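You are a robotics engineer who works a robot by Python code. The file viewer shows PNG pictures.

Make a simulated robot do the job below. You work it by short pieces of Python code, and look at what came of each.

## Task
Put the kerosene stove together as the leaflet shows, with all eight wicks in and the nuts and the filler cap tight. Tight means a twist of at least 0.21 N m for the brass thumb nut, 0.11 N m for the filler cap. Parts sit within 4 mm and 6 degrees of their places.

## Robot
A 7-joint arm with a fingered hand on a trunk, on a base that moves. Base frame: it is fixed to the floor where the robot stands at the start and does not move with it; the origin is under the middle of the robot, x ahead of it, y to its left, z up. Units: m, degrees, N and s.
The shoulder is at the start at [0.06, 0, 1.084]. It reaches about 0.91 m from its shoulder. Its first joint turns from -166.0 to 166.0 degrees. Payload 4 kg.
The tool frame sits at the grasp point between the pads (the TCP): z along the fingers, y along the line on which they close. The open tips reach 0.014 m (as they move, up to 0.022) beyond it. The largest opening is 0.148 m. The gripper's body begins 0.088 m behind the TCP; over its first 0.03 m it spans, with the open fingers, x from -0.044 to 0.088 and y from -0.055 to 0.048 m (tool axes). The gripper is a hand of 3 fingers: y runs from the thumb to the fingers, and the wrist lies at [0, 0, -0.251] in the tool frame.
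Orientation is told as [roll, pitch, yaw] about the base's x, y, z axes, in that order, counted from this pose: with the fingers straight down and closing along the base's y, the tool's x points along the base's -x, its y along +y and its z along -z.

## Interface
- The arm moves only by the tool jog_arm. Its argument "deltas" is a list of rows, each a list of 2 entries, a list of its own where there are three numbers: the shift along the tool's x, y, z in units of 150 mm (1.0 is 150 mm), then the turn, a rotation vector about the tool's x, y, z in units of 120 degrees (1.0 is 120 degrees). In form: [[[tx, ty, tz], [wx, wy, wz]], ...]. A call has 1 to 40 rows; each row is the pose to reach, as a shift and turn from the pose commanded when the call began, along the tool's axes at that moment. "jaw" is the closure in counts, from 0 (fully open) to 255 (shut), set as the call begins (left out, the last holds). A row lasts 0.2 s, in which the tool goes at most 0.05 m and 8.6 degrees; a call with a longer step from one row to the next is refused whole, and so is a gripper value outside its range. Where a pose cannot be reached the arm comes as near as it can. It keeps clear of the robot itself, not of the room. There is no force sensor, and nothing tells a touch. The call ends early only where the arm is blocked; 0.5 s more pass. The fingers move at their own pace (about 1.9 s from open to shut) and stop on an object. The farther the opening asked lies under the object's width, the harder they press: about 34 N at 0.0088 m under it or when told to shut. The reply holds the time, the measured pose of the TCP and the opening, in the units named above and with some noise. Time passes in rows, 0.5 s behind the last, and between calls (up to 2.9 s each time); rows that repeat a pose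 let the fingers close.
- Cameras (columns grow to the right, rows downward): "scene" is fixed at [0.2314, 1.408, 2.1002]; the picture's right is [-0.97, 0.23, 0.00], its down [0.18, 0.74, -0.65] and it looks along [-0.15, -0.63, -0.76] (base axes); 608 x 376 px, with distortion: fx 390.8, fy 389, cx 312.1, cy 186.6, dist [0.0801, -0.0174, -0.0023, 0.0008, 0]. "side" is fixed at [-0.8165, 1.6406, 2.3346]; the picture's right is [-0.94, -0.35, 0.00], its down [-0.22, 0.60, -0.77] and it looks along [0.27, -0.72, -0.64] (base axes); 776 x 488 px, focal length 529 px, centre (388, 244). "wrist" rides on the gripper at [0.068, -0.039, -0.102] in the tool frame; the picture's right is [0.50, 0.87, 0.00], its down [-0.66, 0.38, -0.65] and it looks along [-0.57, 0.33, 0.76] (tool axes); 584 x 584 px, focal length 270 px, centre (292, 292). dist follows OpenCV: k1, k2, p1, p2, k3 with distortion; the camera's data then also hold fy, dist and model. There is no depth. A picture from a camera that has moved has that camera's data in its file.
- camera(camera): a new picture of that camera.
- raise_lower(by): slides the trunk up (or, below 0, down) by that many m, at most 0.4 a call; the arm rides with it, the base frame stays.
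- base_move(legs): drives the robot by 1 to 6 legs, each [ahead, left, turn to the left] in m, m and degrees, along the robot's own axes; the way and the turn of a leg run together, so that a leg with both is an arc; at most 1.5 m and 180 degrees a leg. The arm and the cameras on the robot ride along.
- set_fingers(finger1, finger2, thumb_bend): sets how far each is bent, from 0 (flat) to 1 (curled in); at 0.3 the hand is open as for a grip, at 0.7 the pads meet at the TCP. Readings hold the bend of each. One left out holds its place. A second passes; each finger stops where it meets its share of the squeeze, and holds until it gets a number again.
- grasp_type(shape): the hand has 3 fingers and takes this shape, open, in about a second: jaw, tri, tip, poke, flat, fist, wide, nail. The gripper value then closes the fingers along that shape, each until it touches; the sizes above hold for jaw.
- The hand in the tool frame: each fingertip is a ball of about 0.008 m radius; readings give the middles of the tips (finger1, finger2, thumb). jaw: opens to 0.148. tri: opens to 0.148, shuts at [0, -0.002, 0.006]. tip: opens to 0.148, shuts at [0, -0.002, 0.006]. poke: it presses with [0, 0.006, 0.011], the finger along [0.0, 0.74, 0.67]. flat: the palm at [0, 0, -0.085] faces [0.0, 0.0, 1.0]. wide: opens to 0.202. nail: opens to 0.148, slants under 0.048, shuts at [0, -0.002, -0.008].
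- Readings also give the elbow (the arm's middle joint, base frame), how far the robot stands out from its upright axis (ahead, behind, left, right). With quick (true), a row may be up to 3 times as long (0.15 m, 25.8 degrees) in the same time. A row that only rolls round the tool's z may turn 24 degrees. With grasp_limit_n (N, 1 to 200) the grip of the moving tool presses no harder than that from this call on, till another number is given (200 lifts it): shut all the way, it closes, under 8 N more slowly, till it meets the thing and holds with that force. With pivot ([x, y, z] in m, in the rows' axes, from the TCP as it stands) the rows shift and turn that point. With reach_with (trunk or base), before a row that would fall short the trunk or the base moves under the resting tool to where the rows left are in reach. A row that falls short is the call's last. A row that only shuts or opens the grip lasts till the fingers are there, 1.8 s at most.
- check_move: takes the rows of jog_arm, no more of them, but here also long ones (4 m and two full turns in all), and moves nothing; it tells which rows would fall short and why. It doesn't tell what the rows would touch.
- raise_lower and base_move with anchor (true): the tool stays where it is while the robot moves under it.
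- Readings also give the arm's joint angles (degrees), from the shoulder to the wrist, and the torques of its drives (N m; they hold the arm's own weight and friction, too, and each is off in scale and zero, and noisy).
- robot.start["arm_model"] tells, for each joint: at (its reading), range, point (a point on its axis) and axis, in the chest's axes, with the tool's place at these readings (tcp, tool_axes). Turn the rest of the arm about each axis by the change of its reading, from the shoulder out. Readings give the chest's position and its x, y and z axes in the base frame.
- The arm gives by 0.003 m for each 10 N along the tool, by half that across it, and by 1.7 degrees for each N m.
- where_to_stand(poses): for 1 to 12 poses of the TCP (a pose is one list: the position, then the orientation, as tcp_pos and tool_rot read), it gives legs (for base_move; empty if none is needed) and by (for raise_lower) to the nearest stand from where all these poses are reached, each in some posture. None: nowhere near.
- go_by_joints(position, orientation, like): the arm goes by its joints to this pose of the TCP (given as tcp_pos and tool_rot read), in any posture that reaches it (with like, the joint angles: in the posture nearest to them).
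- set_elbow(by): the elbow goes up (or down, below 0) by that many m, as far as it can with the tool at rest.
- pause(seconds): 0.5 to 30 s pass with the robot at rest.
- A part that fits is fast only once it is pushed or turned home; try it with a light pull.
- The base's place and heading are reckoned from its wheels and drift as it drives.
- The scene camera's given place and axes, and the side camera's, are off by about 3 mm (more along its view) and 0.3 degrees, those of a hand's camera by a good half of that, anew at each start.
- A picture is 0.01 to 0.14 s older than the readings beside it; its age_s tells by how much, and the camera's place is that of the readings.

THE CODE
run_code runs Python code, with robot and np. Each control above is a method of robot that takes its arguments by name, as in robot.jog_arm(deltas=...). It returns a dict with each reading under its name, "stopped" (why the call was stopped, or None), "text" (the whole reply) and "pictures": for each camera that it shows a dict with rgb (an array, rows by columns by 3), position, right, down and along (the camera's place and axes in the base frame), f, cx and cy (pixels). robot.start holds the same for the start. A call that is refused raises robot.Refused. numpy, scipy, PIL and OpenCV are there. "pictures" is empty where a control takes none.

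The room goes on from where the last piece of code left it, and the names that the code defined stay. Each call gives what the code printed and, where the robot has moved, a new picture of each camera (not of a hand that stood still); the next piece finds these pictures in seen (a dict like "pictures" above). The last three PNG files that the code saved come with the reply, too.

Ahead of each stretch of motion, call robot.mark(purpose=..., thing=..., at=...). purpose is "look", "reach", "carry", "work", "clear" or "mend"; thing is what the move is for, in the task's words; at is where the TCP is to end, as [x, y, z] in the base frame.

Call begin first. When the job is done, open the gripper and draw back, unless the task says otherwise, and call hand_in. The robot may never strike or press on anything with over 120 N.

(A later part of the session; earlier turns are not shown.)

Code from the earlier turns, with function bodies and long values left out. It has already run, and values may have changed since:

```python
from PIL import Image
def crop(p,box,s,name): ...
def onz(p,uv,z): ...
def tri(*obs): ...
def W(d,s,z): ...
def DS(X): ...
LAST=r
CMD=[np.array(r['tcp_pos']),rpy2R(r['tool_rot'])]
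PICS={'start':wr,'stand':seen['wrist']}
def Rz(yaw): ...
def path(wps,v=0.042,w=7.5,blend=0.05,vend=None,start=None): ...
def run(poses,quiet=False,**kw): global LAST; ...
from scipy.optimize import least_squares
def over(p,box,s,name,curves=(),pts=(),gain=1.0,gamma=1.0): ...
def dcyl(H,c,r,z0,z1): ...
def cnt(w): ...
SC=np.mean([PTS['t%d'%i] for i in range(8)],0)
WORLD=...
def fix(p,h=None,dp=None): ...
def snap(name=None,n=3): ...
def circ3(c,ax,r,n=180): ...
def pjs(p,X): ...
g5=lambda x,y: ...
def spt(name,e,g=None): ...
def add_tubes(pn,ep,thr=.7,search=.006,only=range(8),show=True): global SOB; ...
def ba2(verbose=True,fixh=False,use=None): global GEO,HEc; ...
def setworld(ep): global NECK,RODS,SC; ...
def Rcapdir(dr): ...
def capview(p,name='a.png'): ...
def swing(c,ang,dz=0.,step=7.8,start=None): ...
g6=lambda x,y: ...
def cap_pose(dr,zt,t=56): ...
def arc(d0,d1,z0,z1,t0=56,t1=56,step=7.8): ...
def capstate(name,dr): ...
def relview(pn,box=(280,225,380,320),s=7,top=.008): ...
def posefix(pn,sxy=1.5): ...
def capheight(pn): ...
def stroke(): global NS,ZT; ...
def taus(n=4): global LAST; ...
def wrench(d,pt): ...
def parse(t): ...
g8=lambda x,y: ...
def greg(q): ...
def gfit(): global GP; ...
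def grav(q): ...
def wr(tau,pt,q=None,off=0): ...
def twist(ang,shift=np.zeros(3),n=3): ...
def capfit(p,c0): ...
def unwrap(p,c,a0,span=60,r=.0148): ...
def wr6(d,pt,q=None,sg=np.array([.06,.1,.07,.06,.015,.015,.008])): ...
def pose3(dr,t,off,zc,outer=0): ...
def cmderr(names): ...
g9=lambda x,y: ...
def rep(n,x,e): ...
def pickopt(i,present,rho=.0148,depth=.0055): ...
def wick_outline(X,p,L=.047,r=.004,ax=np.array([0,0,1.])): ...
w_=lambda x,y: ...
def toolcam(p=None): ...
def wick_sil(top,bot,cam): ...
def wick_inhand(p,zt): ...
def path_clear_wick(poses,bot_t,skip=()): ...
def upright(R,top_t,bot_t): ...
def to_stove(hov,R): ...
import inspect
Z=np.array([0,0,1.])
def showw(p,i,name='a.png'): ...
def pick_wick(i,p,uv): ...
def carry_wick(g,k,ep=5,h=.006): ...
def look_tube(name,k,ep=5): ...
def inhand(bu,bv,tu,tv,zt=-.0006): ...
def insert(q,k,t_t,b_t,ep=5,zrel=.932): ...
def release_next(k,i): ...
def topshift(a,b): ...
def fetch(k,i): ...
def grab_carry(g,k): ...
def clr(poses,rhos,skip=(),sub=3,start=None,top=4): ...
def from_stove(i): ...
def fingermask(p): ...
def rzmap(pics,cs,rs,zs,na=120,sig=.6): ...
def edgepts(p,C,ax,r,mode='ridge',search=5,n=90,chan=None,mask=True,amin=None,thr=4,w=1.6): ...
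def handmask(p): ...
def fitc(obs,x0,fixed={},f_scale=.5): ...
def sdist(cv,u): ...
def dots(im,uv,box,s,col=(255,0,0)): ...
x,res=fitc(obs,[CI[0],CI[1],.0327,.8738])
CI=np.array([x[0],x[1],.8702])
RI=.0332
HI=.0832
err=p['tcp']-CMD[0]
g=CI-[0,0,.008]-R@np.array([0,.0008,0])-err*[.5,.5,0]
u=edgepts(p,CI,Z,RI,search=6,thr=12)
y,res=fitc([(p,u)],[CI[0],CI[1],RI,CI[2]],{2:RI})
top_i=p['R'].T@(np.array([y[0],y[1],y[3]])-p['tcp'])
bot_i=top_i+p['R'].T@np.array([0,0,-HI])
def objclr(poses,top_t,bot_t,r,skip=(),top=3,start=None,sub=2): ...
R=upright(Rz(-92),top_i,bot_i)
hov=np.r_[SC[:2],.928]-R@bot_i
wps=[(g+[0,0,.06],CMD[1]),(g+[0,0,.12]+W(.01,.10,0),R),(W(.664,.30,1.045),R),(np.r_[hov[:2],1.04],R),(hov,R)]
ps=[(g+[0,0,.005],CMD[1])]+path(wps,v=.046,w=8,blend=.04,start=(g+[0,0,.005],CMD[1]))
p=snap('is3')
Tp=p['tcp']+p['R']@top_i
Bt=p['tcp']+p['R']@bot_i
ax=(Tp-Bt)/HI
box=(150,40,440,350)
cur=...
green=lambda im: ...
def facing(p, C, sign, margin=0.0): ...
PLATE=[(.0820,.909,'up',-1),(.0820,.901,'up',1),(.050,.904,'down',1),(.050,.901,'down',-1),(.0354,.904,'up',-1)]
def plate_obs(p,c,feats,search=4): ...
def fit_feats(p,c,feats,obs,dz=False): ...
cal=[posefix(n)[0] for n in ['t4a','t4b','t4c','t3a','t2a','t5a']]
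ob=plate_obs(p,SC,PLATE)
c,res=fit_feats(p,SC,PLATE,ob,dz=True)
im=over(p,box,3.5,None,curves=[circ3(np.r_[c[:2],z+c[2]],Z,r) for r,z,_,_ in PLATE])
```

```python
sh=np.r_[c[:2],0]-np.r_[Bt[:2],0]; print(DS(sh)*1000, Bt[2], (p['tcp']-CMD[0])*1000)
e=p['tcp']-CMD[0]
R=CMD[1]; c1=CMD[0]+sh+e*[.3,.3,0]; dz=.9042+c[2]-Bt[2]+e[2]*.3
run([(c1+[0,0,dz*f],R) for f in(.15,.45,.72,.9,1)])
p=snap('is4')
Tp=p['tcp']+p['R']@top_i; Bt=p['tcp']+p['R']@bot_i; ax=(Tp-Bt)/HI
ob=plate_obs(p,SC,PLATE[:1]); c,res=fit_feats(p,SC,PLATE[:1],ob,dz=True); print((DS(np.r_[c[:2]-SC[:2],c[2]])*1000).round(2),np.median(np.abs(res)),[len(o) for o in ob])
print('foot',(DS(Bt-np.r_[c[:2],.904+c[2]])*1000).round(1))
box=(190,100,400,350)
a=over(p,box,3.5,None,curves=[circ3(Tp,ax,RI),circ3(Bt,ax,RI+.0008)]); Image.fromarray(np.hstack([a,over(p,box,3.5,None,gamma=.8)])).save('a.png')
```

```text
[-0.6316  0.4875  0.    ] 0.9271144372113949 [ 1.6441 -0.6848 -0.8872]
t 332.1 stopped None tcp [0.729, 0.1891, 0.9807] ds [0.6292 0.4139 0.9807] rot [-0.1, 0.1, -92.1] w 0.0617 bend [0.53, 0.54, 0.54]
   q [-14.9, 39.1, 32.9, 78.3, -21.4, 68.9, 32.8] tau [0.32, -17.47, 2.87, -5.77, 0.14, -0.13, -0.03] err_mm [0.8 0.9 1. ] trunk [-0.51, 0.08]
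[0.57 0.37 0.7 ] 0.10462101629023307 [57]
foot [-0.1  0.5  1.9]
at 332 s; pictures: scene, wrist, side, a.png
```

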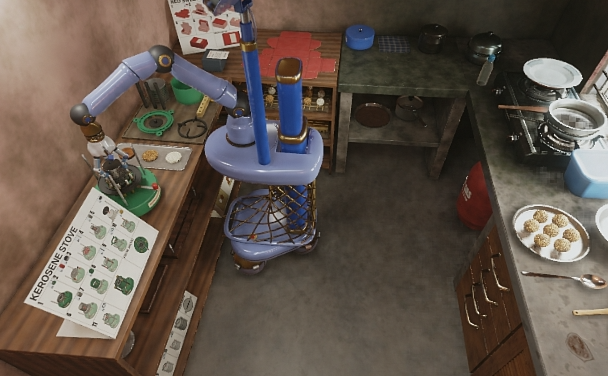

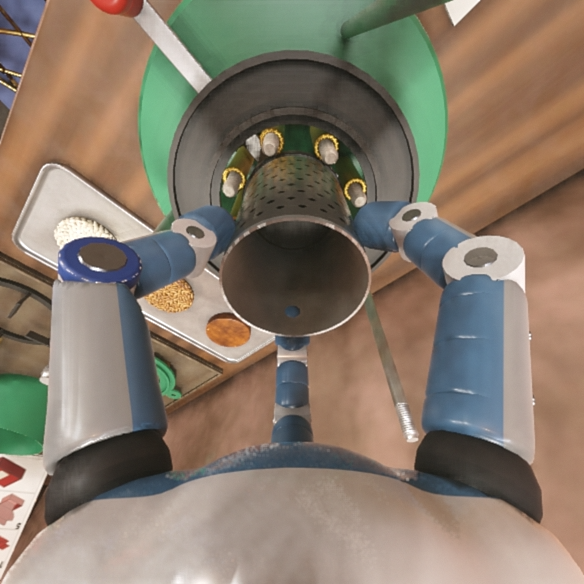

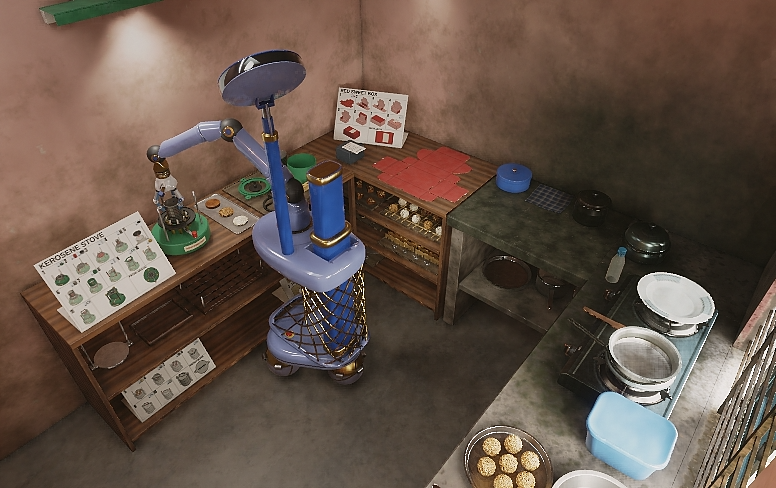

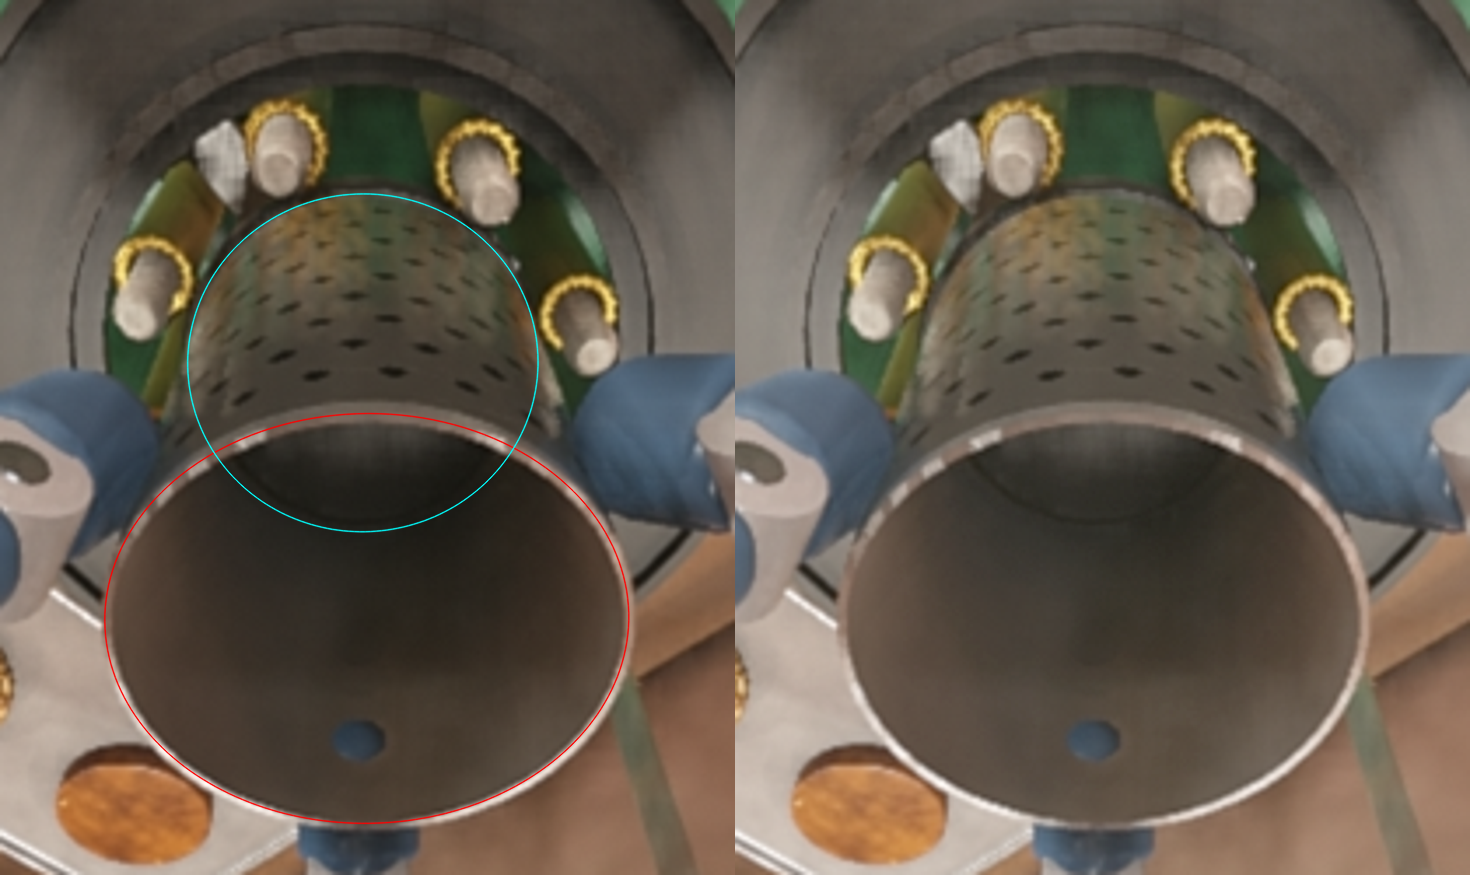

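```python
c1=CMD[0]+[0,0,-.002]
run([(c1,R)],quiet=True)
robot.mark(purpose='clear',thing='inner sleeve',at=(c1+[0,0,.06]).tolist())
run([(c1,R)],jaw=cnt(.080))
p=snap('is5')
u=edgepts(p,np.r_[SC[:2],.904+HI],Z,RI,search=6,thr=8); y,res=fitc([(p,u)],[SC[0],SC[1],RI,.904+HI],{2:RI}); print('rim',DS([y[0],y[1],y[3]]),np.median(np.abs(res)),len(u))
ob=plate_obs(p,SC,PLATE[:1]); c,res=fit_feats(p,SC,PLATE[:1],ob,dz=True); print('plate',DS(c),'rim-plate',(DS(np.array([y[0],y[1],y[3]])-c)*1000).round(1))
ims=[]
for n,box in [('is1',(420,135,540,255)),('is2',(450,155,580,285)),('w6a',(480,225,584,329))]:
    im=over(fix(PICS[n]),box,520/(box[2]-box[0]),None,gamma=.8); ims.append(im[:519,:519])
Image.fromarray(np.hstack(ims)).save('a.png')
```

```text
t 333.8 stopped None tcp [0.7284, 0.1891, 0.9779] ds [0.6286 0.4137 0.9779] rot [-0.1, 0.1, -92.1] w 0.0797 bend [0.48, 0.49, 0.49]
   q [-14.9, 39.2, 32.8, 78.5, -21.4, 68.6, 32.8] tau [-0.03, -16.63, 2.71, -5.81, 0.04, -0.03, -0.01] err_mm [0.2 0.9 0.2] trunk [-0.51, 0.08]
rim [0.6317 0.4125 0.9871] 0.10247602639310424 80
plate [ 0.631   0.4124 -0.0001] rim-plate [  0.7   0.1 987.2]
at 334 s; pictures: scene, wrist, side, a.png
```

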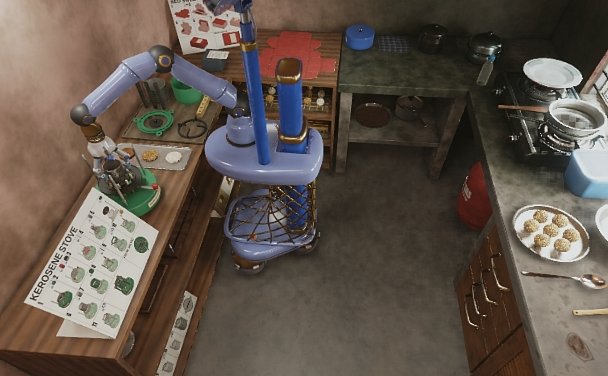

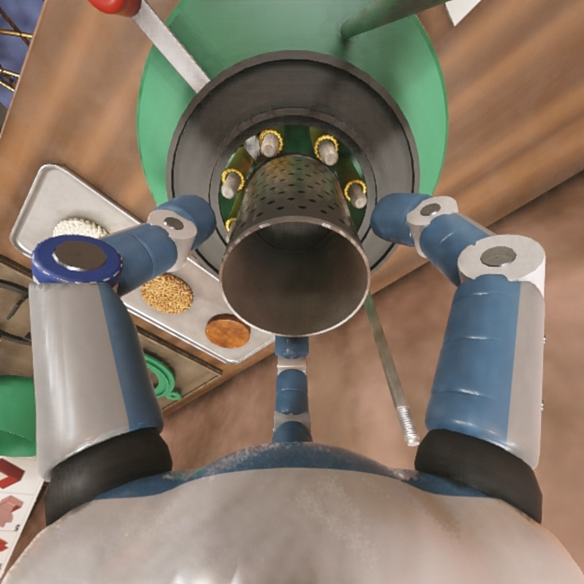

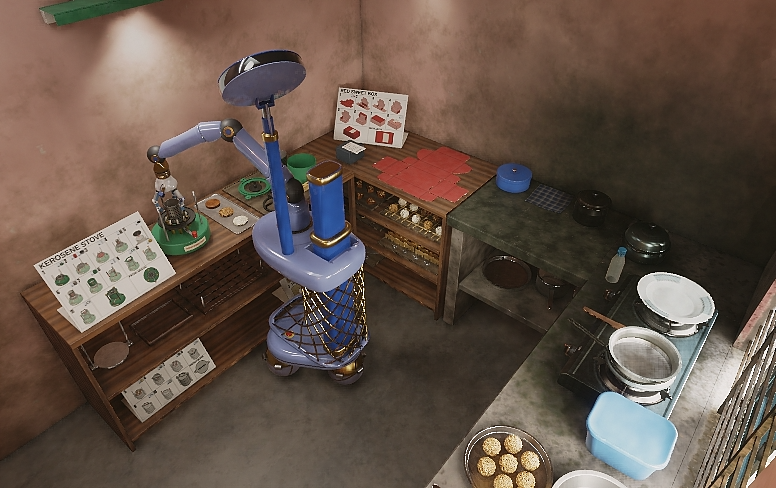

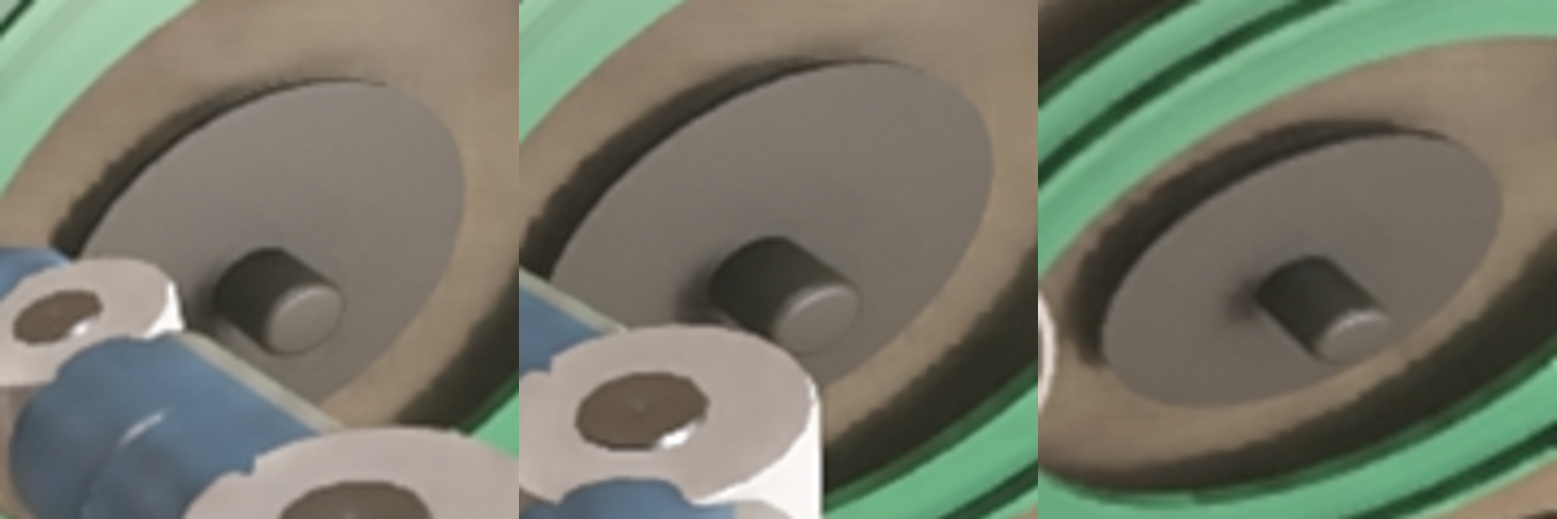

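```python
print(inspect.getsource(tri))
A,B,C_=[fix(PICS[n]) for n in('is1','is2','w6a')]
fa=lambda P:np.array(P)/(520/120)+[420,135]; fb=lambda P:(np.array(P)-[519,0])/4+[450,155]; fc=lambda P:(np.array(P)-[1038,0])/5+[480,225]
KT=tri([(A,fa((307,320))),(B,fb((817,318))),(C_,fc((1355,337)))]); print(KT)
da=fa([(85,252),(150,166),(240,101),(330,81),(400,91),(450,141),(464,205),(450,272),(400,345),(345,392)])
db=fb([(553,278),(620,183),(720,105),(810,68),(880,62),(950,88),(992,160),(975,235),(920,315),(850,372)])
dc=fc([(1102,345),(1130,275),(1200,205),(1300,152),(1400,134),(1470,150),(1502,200),(1480,265),(1420,325),(1300,390),(1200,405),(1130,388)])
xs,res=fitc([(A,da),(B,db),(C_,dc)],[*W(.69,-.064,0)[:2],.036,.797]); print(DS([xs[0],xs[1],xs[3]]),xs[2],res.round(1))
```

```text
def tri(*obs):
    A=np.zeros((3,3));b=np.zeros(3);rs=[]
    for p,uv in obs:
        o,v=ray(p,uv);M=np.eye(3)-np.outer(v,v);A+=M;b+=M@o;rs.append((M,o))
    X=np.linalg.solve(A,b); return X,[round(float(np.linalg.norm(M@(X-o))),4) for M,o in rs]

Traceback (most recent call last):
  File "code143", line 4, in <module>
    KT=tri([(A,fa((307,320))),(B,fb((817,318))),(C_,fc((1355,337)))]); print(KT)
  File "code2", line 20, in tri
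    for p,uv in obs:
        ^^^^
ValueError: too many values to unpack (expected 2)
at 334 s; pictures: none, as the robot has not moved
```

```python
KT,e_=tri((A,fa((307,320))),(B,fb((817,318))),(C_,fc((1355,337)))); print(DS(KT),e_)
da=fa([(85,252),(150,166),(240,101),(330,81),(400,91),(450,141),(464,205),(450,272),(400,345),(345,392)])
db=fb([(553,278),(620,183),(720,105),(810,68),(880,62),(950,88),(992,160),(975,235),(920,315),(850,372)])
dc=fc([(1102,345),(1130,275),(1200,205),(1300,152),(1400,134),(1470,150),(1502,200),(1480,265),(1420,325),(1300,390),(1200,405),(1130,388)])
xs,res=fitc([(A,da),(B,db),(C_,dc)],[*W(.69,-.064,0)[:2],.036,.797]); print(DS([xs[0],xs[1],xs[3]]),xs[2],res.round(1))
ims=[]
for n,box in [('is1',(420,135,540,255)),('is2',(450,155,580,285)),('w6a',(480,225,584,329))]:
    im=over(fix(PICS[n]),box,520/(box[2]-box[0]),None,gamma=.8,curves=[circ3(np.array([xs[0],xs[1],xs[3]]),Z,xs[2]),circ3(KT,Z,.007),circ3(np.r_[KT[:2],xs[3]],Z,.007),circ3(np.r_[KT[:2],xs[3]+.003],Z,.007)]); ims.append(im[:519,:519])
Image.fromarray(np.hstack(ims)).save('a.png')
crop(PICS['leaf'],(0,0,584,584),2.2,'b.png')
```

```text
[ 0.6889 -0.0643  0.8108] [0.0007, 0.0008, 0.001]
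[ 0.6888 -0.0644  0.7944] 0.033635260263652406 [ 0.3  0.1 -0.7  0.4  0.7  1.4 -0.1 -1.8 -2.2 -2.  -0.9 -0.1 -0.4 -0.5  0.3  2.3  1.3  0.5 -0.3 -0.3  0.2  0.4 -0.4 -1.2 -1.3 -1.5 -1.4 -0.8 -0.1
 -0.   0.7  0.8]
at 334 s; pictures: a.png, b.png
```

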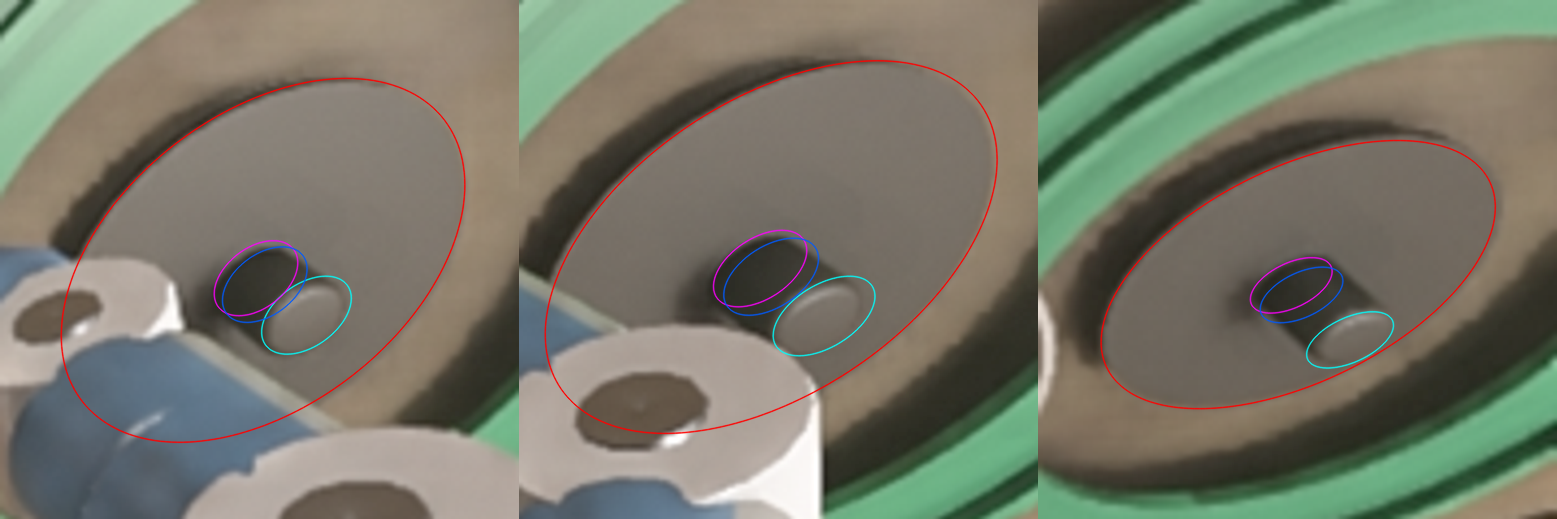

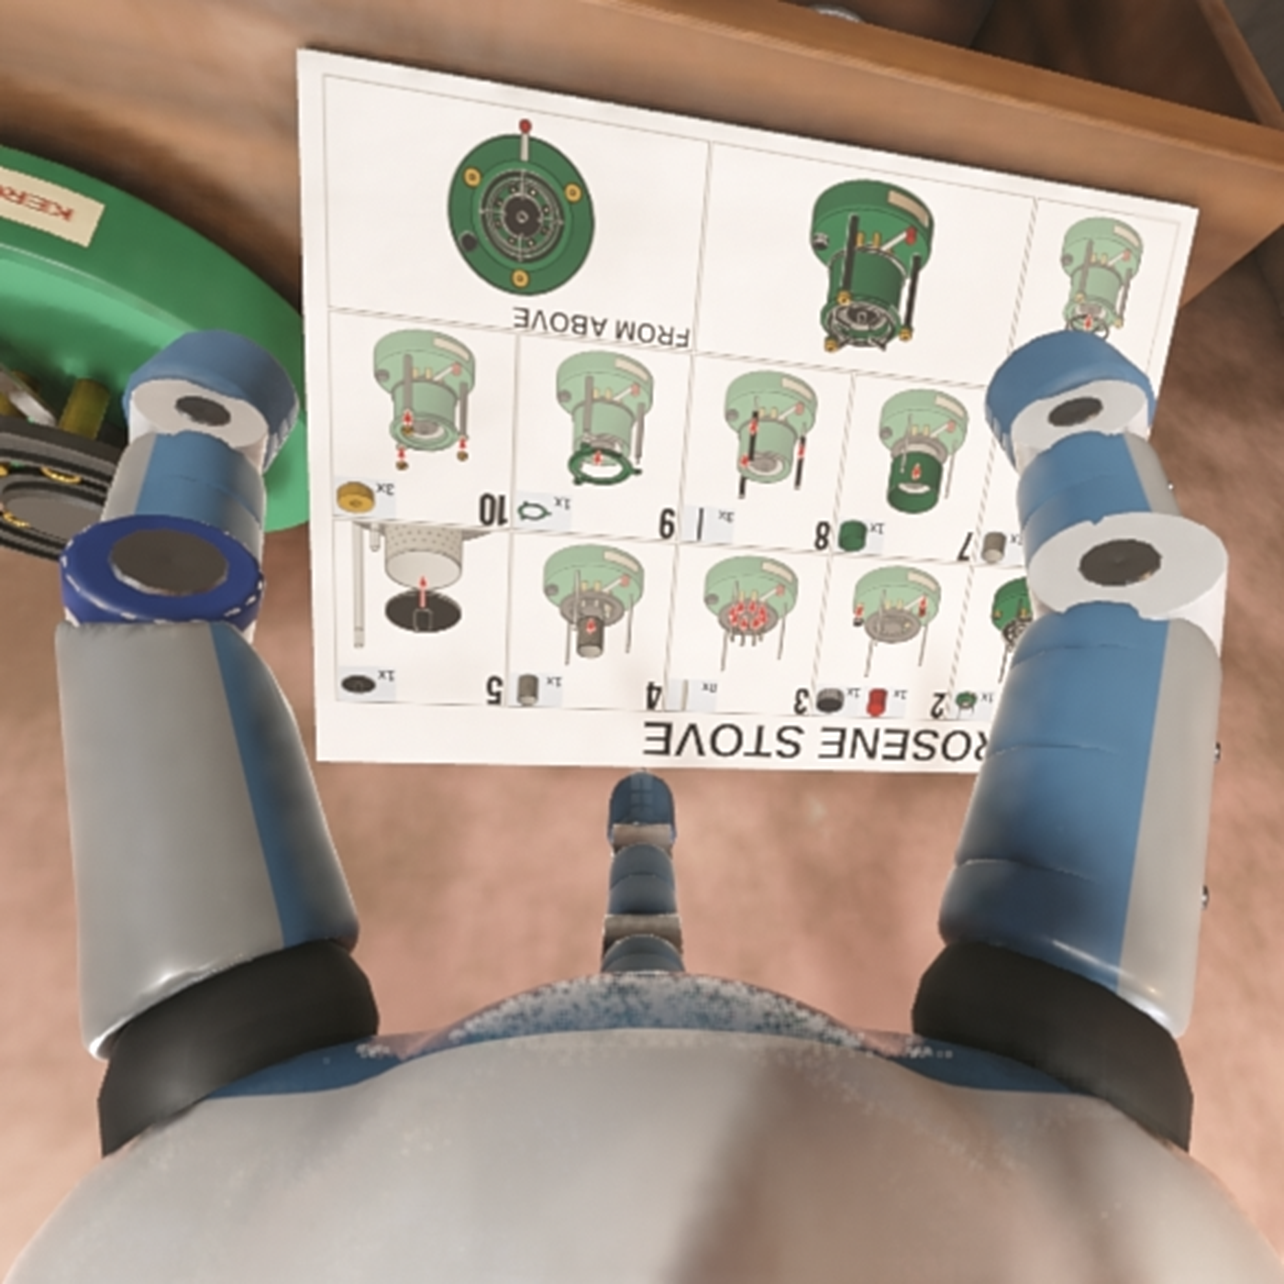

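```python
WORLD['inner']=(SC.copy(),.034,.904,.9875)
for k in list(WORLD):
    if k[:2]=='in' and k!='inner': WORLD.pop(k)
WORLD['wicks']=(SC.copy(),.0478,.904,.923)
R=Rz(-92); c0=CMD[0].copy()
KS=np.r_[KT[:2],.8108]
p1=path([(np.r_[c0[:2],1.04],R),(W(.655,.33,1.05),R)],v=.046,w=8,blend=.035)
p2=path([(KS+[0,0,.11]+W(0,.04,0),R),(KS+[0,0,.028],R)],v=.046,w=8,blend=.05,start=p1[-1])
a=clr(p1,.049); b=clr(p2,.049,start=p1[-1]); assert min(a,b)>.003
robot.mark(purpose='reach',thing='flame spreader',at=KS.tolist())
run(p1,quiet=True); run(p2,jaw=cnt(.025))
p=snap('sp1')
over(p,(210,130,370,290),6,'a.png',gamma=.8,curves=[circ3(np.array([xs[0],xs[1],xs[3]]),Z,xs[2]),circ3(KS,Z,.0065),circ3(np.r_[KT[:2],xs[3]],Z,.0065)])
```

```text
clear [('inner', 0.0048), ('rodC', 0.0178), ('wicks', 0.0471), ('rodB', 0.0473)]
clear [('rodC', 0.0298), ('inner', 0.0495), ('rodA', 0.0598), ('sp2', 0.0658)]
t 338.0 stopped None tcp [0.6305, -0.2835, 0.8401] ds [ 0.6882 -0.0652  0.8401] rot [-0.1, 0.3, -92.1] w 0.0242 bend [0.64, 0.64, 0.64]
   q [35.2, 47.9, 24.6, 88.0, -23.8, 49.7, -18.8] tau [-0.23, -18.36, 2.35, -4.84, -0.06, -0.09, 0.04] err_mm [-1.  -0.6  1.3] trunk [-0.51, 0.08]
at 338 s; pictures: scene, wrist, side, a.png
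```

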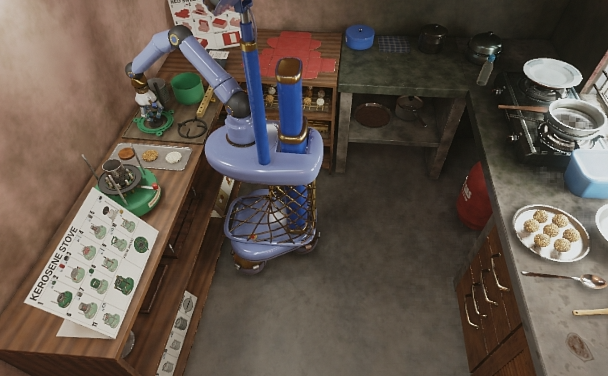

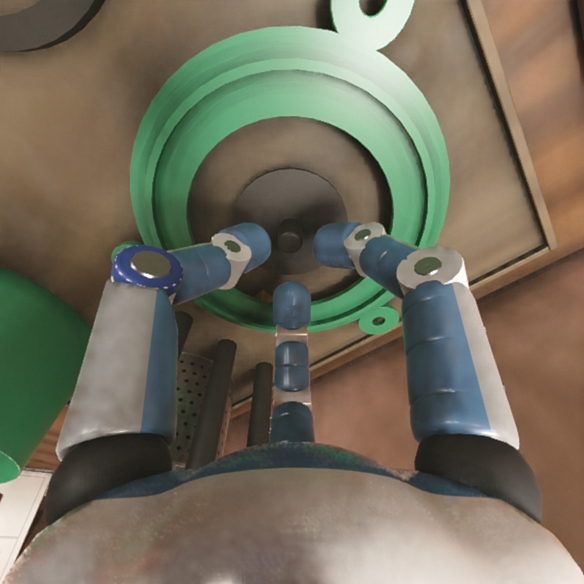

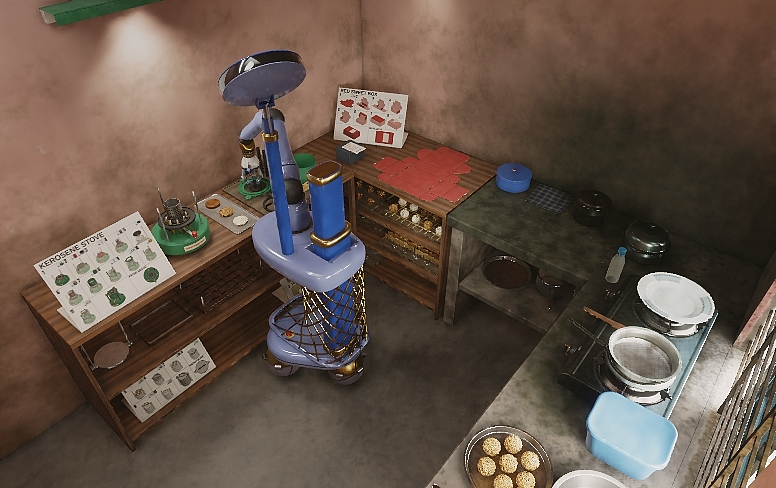

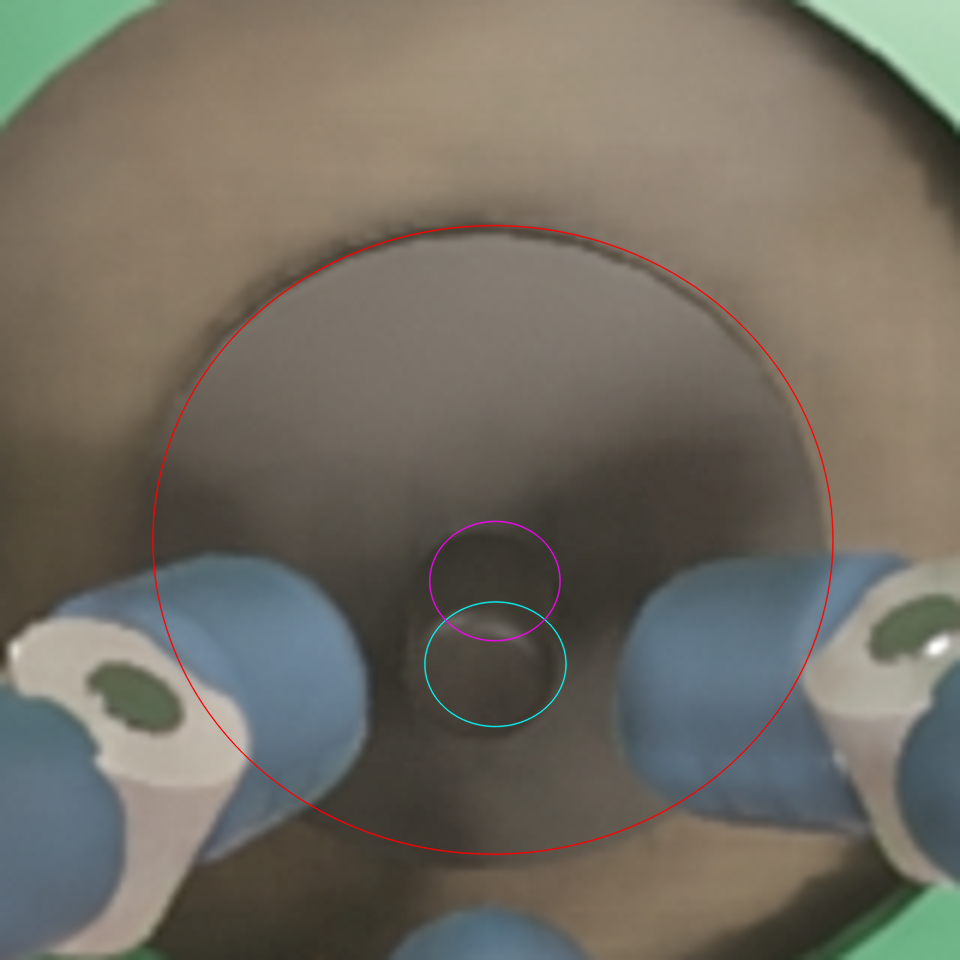

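```python
dd=np.array([(152,470),(200,372),(300,278),(400,242),(490,234),(580,247),(680,293),(770,375),(815,470),(824,540),(480,866),(590,848),(660,820)])/6+[210,130]
xs2,res=fitc([(p,dd)],xs,{2:xs[2]}); print(DS([xs2[0],xs2[1],xs2[3]]),res.round(1))
K2=onz(p,np.array([483,675])/6+[210,130],.8108); print(DS(K2))
KS=np.r_[(K2[:2]+xs2[:2])/2,.8108]
R=CMD[1]; err=p['tcp']-CMD[0]; print(err*1000)
g=KS+[0,0,.0005]-R@np.array([0,.0012,0])-err*[.5,.5,.3]
ps=path([(g,R)],v=.016)
run(ps,quiet=True); run([(g,R)]*2,jaw=255,grasp_limit_n=12)
p=snap('sp2'); print(p['tips'],DS(p['tcp']))
over(p,(200,150,380,330),5.5,'a.png',gamma=.6,curves=[circ3(np.array([xs2[0],xs2[1],xs[3]]),Z,xs[2]),circ3(KS,Z,.0065)])
```

```text
[ 0.6882 -0.0652  0.7961] [ 0.2  0.2 -0.6 -0.1  0.   0.   0.2 -0.2 -0.1  0.3 -0.3  0.2 -0.1]
[ 0.6888 -0.0658  0.8108]
[-0.5415 -0.7549  1.0761]
t 340.1 stopped None tcp [0.6297, -0.2833, 0.8126] ds [ 0.6874 -0.0653  0.8126] rot [-0.1, 0.2, -92.1] w 0.0093 bend [0.67, 0.68, 0.67]
   q [34.4, 50.4, 23.3, 88.5, -24.8, 46.5, -18.2] tau [-0.14, -17.9, 2.53, -4.68, -0.02, -0.11, -0.02] err_mm [-0.1  0.2  1.6] trunk [-0.51, 0.08]
[[0.0102, 0.006, 0.0066], [-0.0115, 0.0056, 0.0063], [0.0003, -0.0121, 0.0055]] [ 0.6875 -0.065   0.8129]
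at 340 s; pictures: scene, wrist, side, a.png
```

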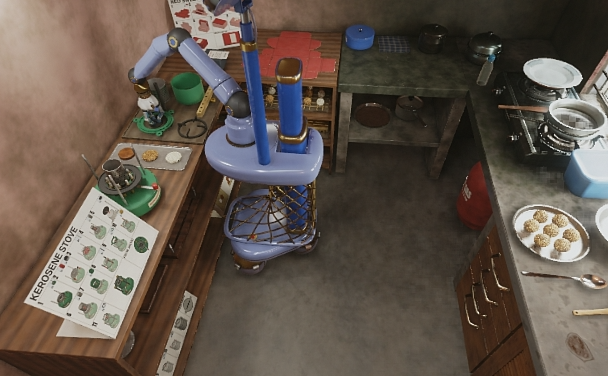

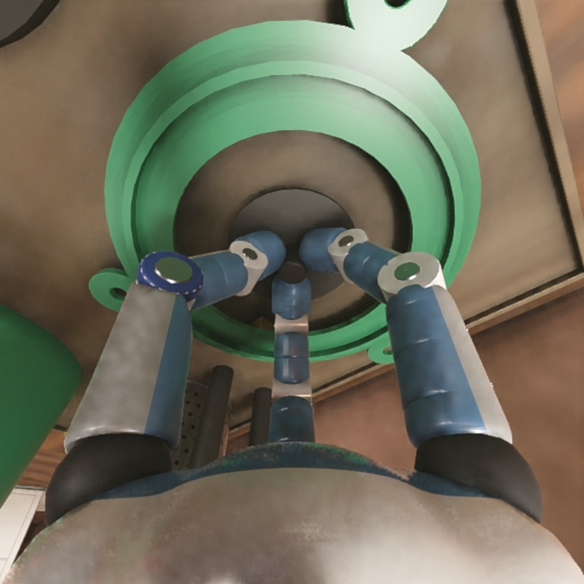

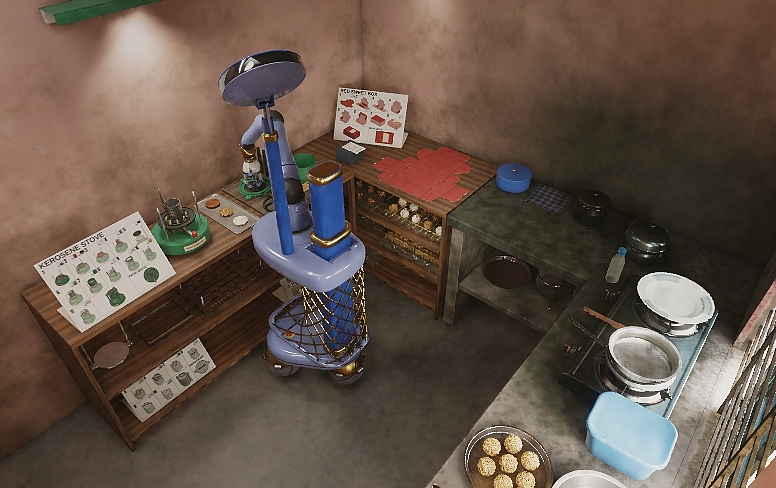

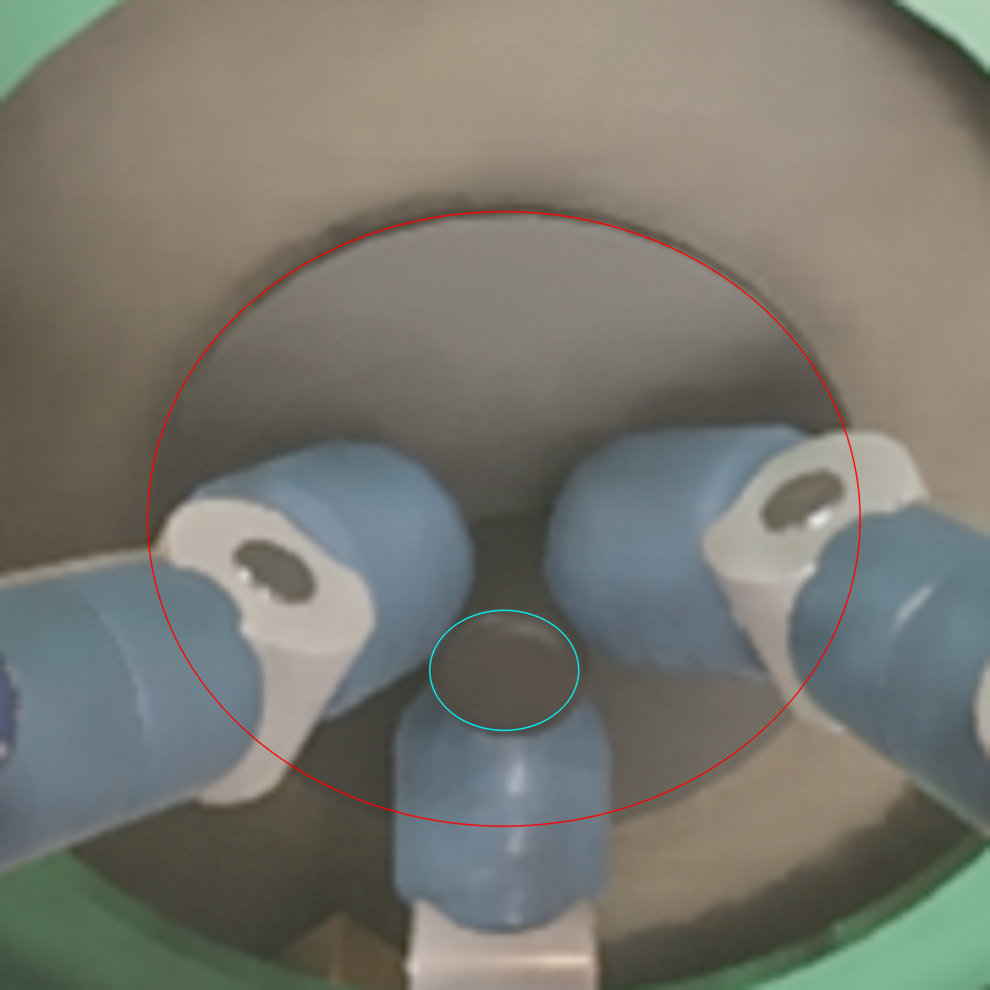

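```python
disc_t=p['R'].T@(np.array([xs2[0],xs2[1],.7952])-p['tcp']); low_t=disc_t+p['R'].T@np.array([0,0,-.0082]); print(disc_t,low_t)
R=upright(Rz(-92),disc_t,low_t)
CS=W(.6315,.4126,0)
hov=np.r_[CS[:2],.9872+.005]-R@low_t
robot.mark(purpose='carry',thing='flame spreader',at=(hov-[0,0,.011]).tolist())
run([(g+[0,0,h],CMD[1]) for h in(.005,.016,.03)])
p=snap('sp3'); assert LAST['width']>.007
over(p,(200,150,380,330),4,'b.png',gamma=.6,curves=[circ3(p['tcp']+p['R']@disc_t,Z,xs[2])])
wps=[(g+[0,0,.10]+W(0,.03,0),R),(W(.664,.30,1.05),R),(np.r_[hov[:2],1.045],R),(hov,R)]
ps=path(wps,v=.046,w=8,blend=.04)
assert clr(ps,.013)>.008; assert objclr(ps,disc_t,low_t,.034)>.003
run(ps)
p=snap('sp4')
box=(170,100,420,350)
cur=[circ3(p['tcp']+p['R']@disc_t,Z,xs[2]),circ3(np.r_[CS[:2],.9872],Z,.0332)]
a=over(p,box,3,None,curves=cur,gamma=.7); Image.fromarray(np.hstack([a,over(p,box,3,None,gamma=.7)])).save('a.png')
ob=plate_obs(p,SC,PLATE[:1]); c,res=fit_feats(p,SC,PLATE[:1],ob,dz=True); print('plate',DS(c),len(ob[0]),'disc',DS(p['tcp']+p['R']@low_t))
```

```text
[-0.0005  0.0006  0.0177] [-0.0005  0.0007  0.0259]
t 341.2 stopped None tcp [0.6296, -0.2827, 0.841] ds [ 0.6871 -0.0647  0.841 ] rot [-0.1, 0.1, -92.1] w 0.0099 bend [0.68, 0.68, 0.67]
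   q [35.0, 47.4, 24.3, 88.5, -23.5, 49.4, -19.0] tau [-0.29, -18.33, 2.41, -4.89, 0.04, -0.05, 0.04] err_mm [-0.2  0.8  0. ] trunk [-0.51, 0.08]
clear [('inner', 0.016), ('rodC', 0.049), ('rodB', 0.0617), ('rodA', 0.0618)]
obj clear [('inner', 0.0047), ('rodC', 0.0376), ('rodA', 0.0538)]
t 344.5 stopped None tcp [0.7315, 0.1871, 1.0199] ds [0.6322 0.4129 1.0199] rot [-0.1, 0.1, -92.1] w 0.0099 bend [0.68, 0.68, 0.67]
   q [-14.3, 37.8, 34.6, 73.7, -20.9, 74.9, 31.8] tau [0.32, -17.32, 3.05, -6.01, 0.11, -0.1, -0.06] err_mm [ 1.3 -0.4  1.8] trunk [-0.51, 0.08]
plate [0.6312 0.4132 0.0001] 79 disc [0.6326 0.4122 0.994 ]
at 345 s; pictures: scene, wrist, side, b.png, a.png
```

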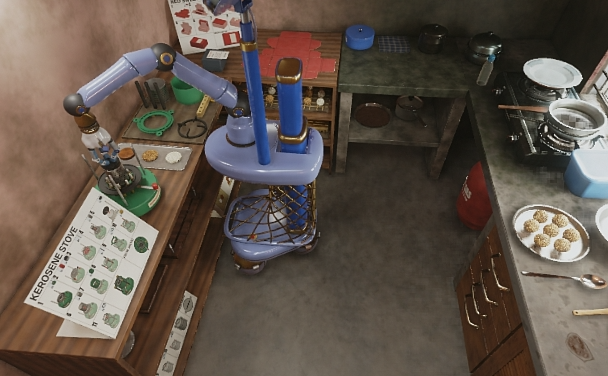

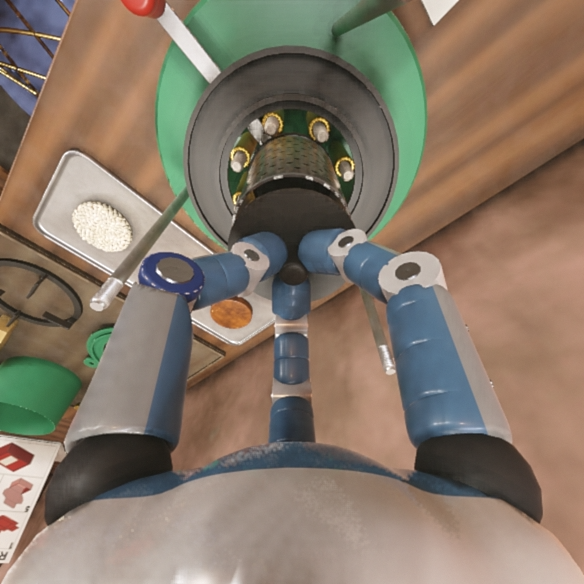

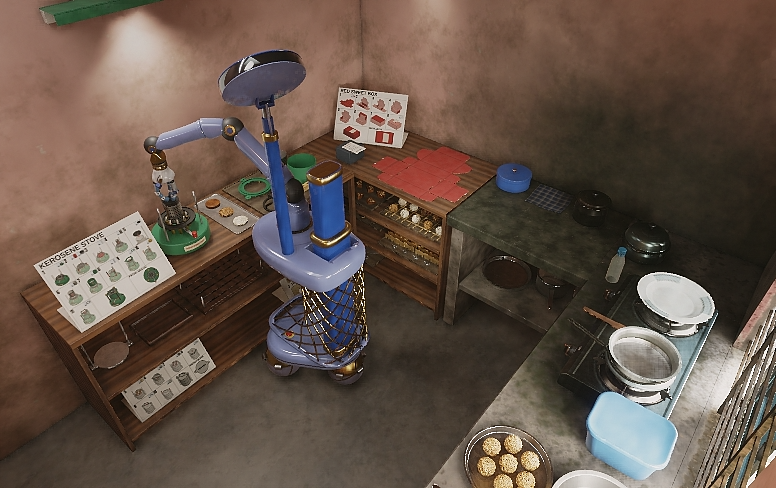

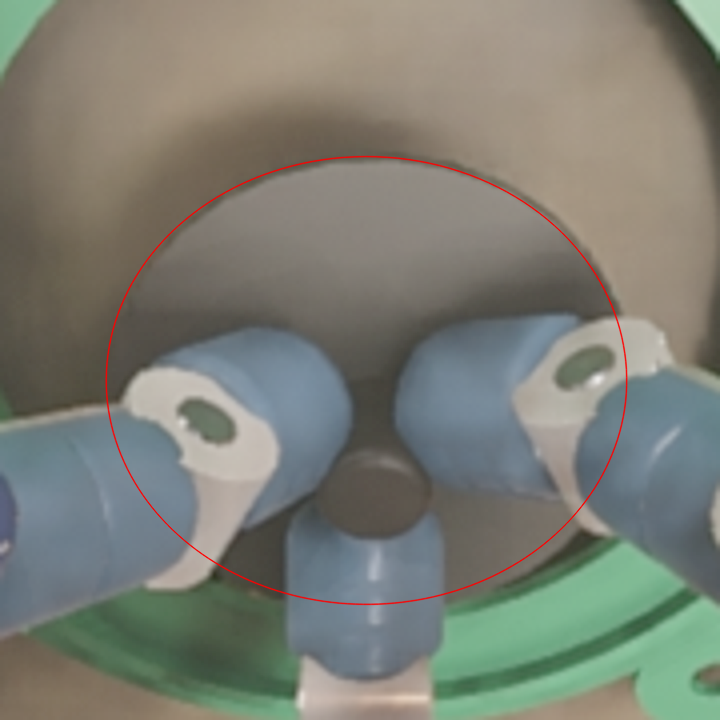

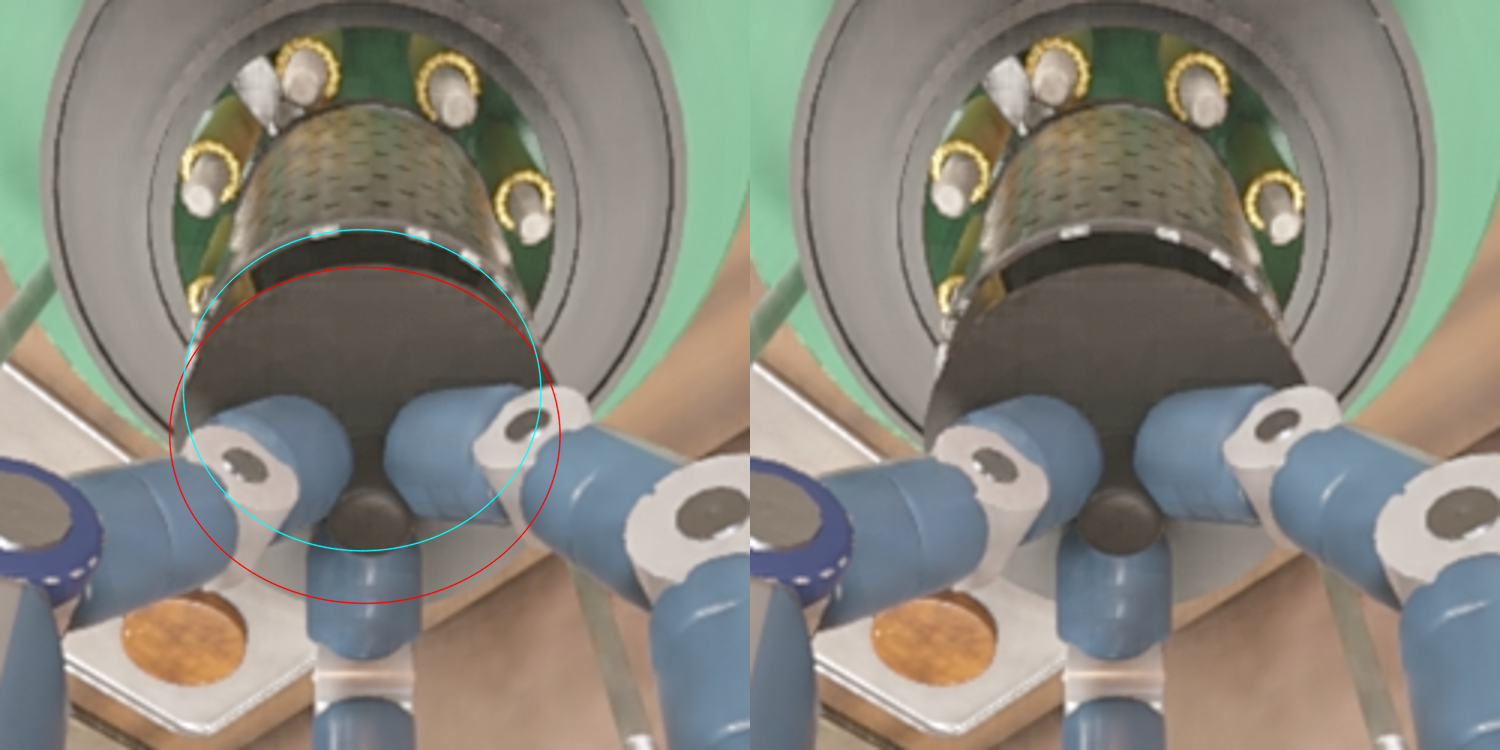

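```python
D_=p['tcp']+p['R']@disc_t; tgt=np.r_[c[:2]+W(.0006,.0001,0)[:2],.9897]; sh=tgt-D_; e=p['tcp']-CMD[0]; print(DS(sh)*1000,e*1000)
R=CMD[1]; c1=CMD[0]+sh*[1,1,0]+e*[.3,.3,0]; dz=sh[2]+.3*e[2]
run([(c1+[0,0,dz*f],R) for f in(.2,.55,.85,1)])
p=snap('sp5')
D_=p['tcp']+p['R']@disc_t
ob=plate_obs(p,SC,PLATE[:1]); c,res=fit_feats(p,SC,PLATE[:1],ob,dz=True); print('plate',DS(c),len(ob[0]),'disc',DS(D_))
box=(210,140,380,320)
cur=[circ3(D_,Z,xs[2]),circ3(np.r_[c[:2]+W(.0006,.0001,0)[:2],.9872],Z,.034)]
a=over(p,box,4.4,None,curves=cur,gamma=.7); Image.fromarray(np.hstack([a,over(p,box,4.4,None,gamma=.7)])).save('a.png')
```

```text
[ -0.8584   1.0248 -12.4866] [ 0.9556 -0.68    1.787 ]
t 345.6 stopped None tcp [0.7298, 0.1893, 1.0075] ds [0.6299 0.4144 1.0075] rot [-0.1, 0.1, -92.1] w 0.01 bend [0.68, 0.68, 0.67]
   q [-14.5, 38.2, 34.3, 75.3, -21.1, 72.9, 32.4] tau [0.0, -15.2, 2.22, -5.58, -0.01, -0.19, -0.03] err_mm [-0.2  0.7  1.4] trunk [-0.51, 0.08]
plate [0.6314 0.4133 0.0003] 76 disc [0.6308 0.4138 0.9901]
at 346 s; pictures: scene, wrist, side, a.png
```

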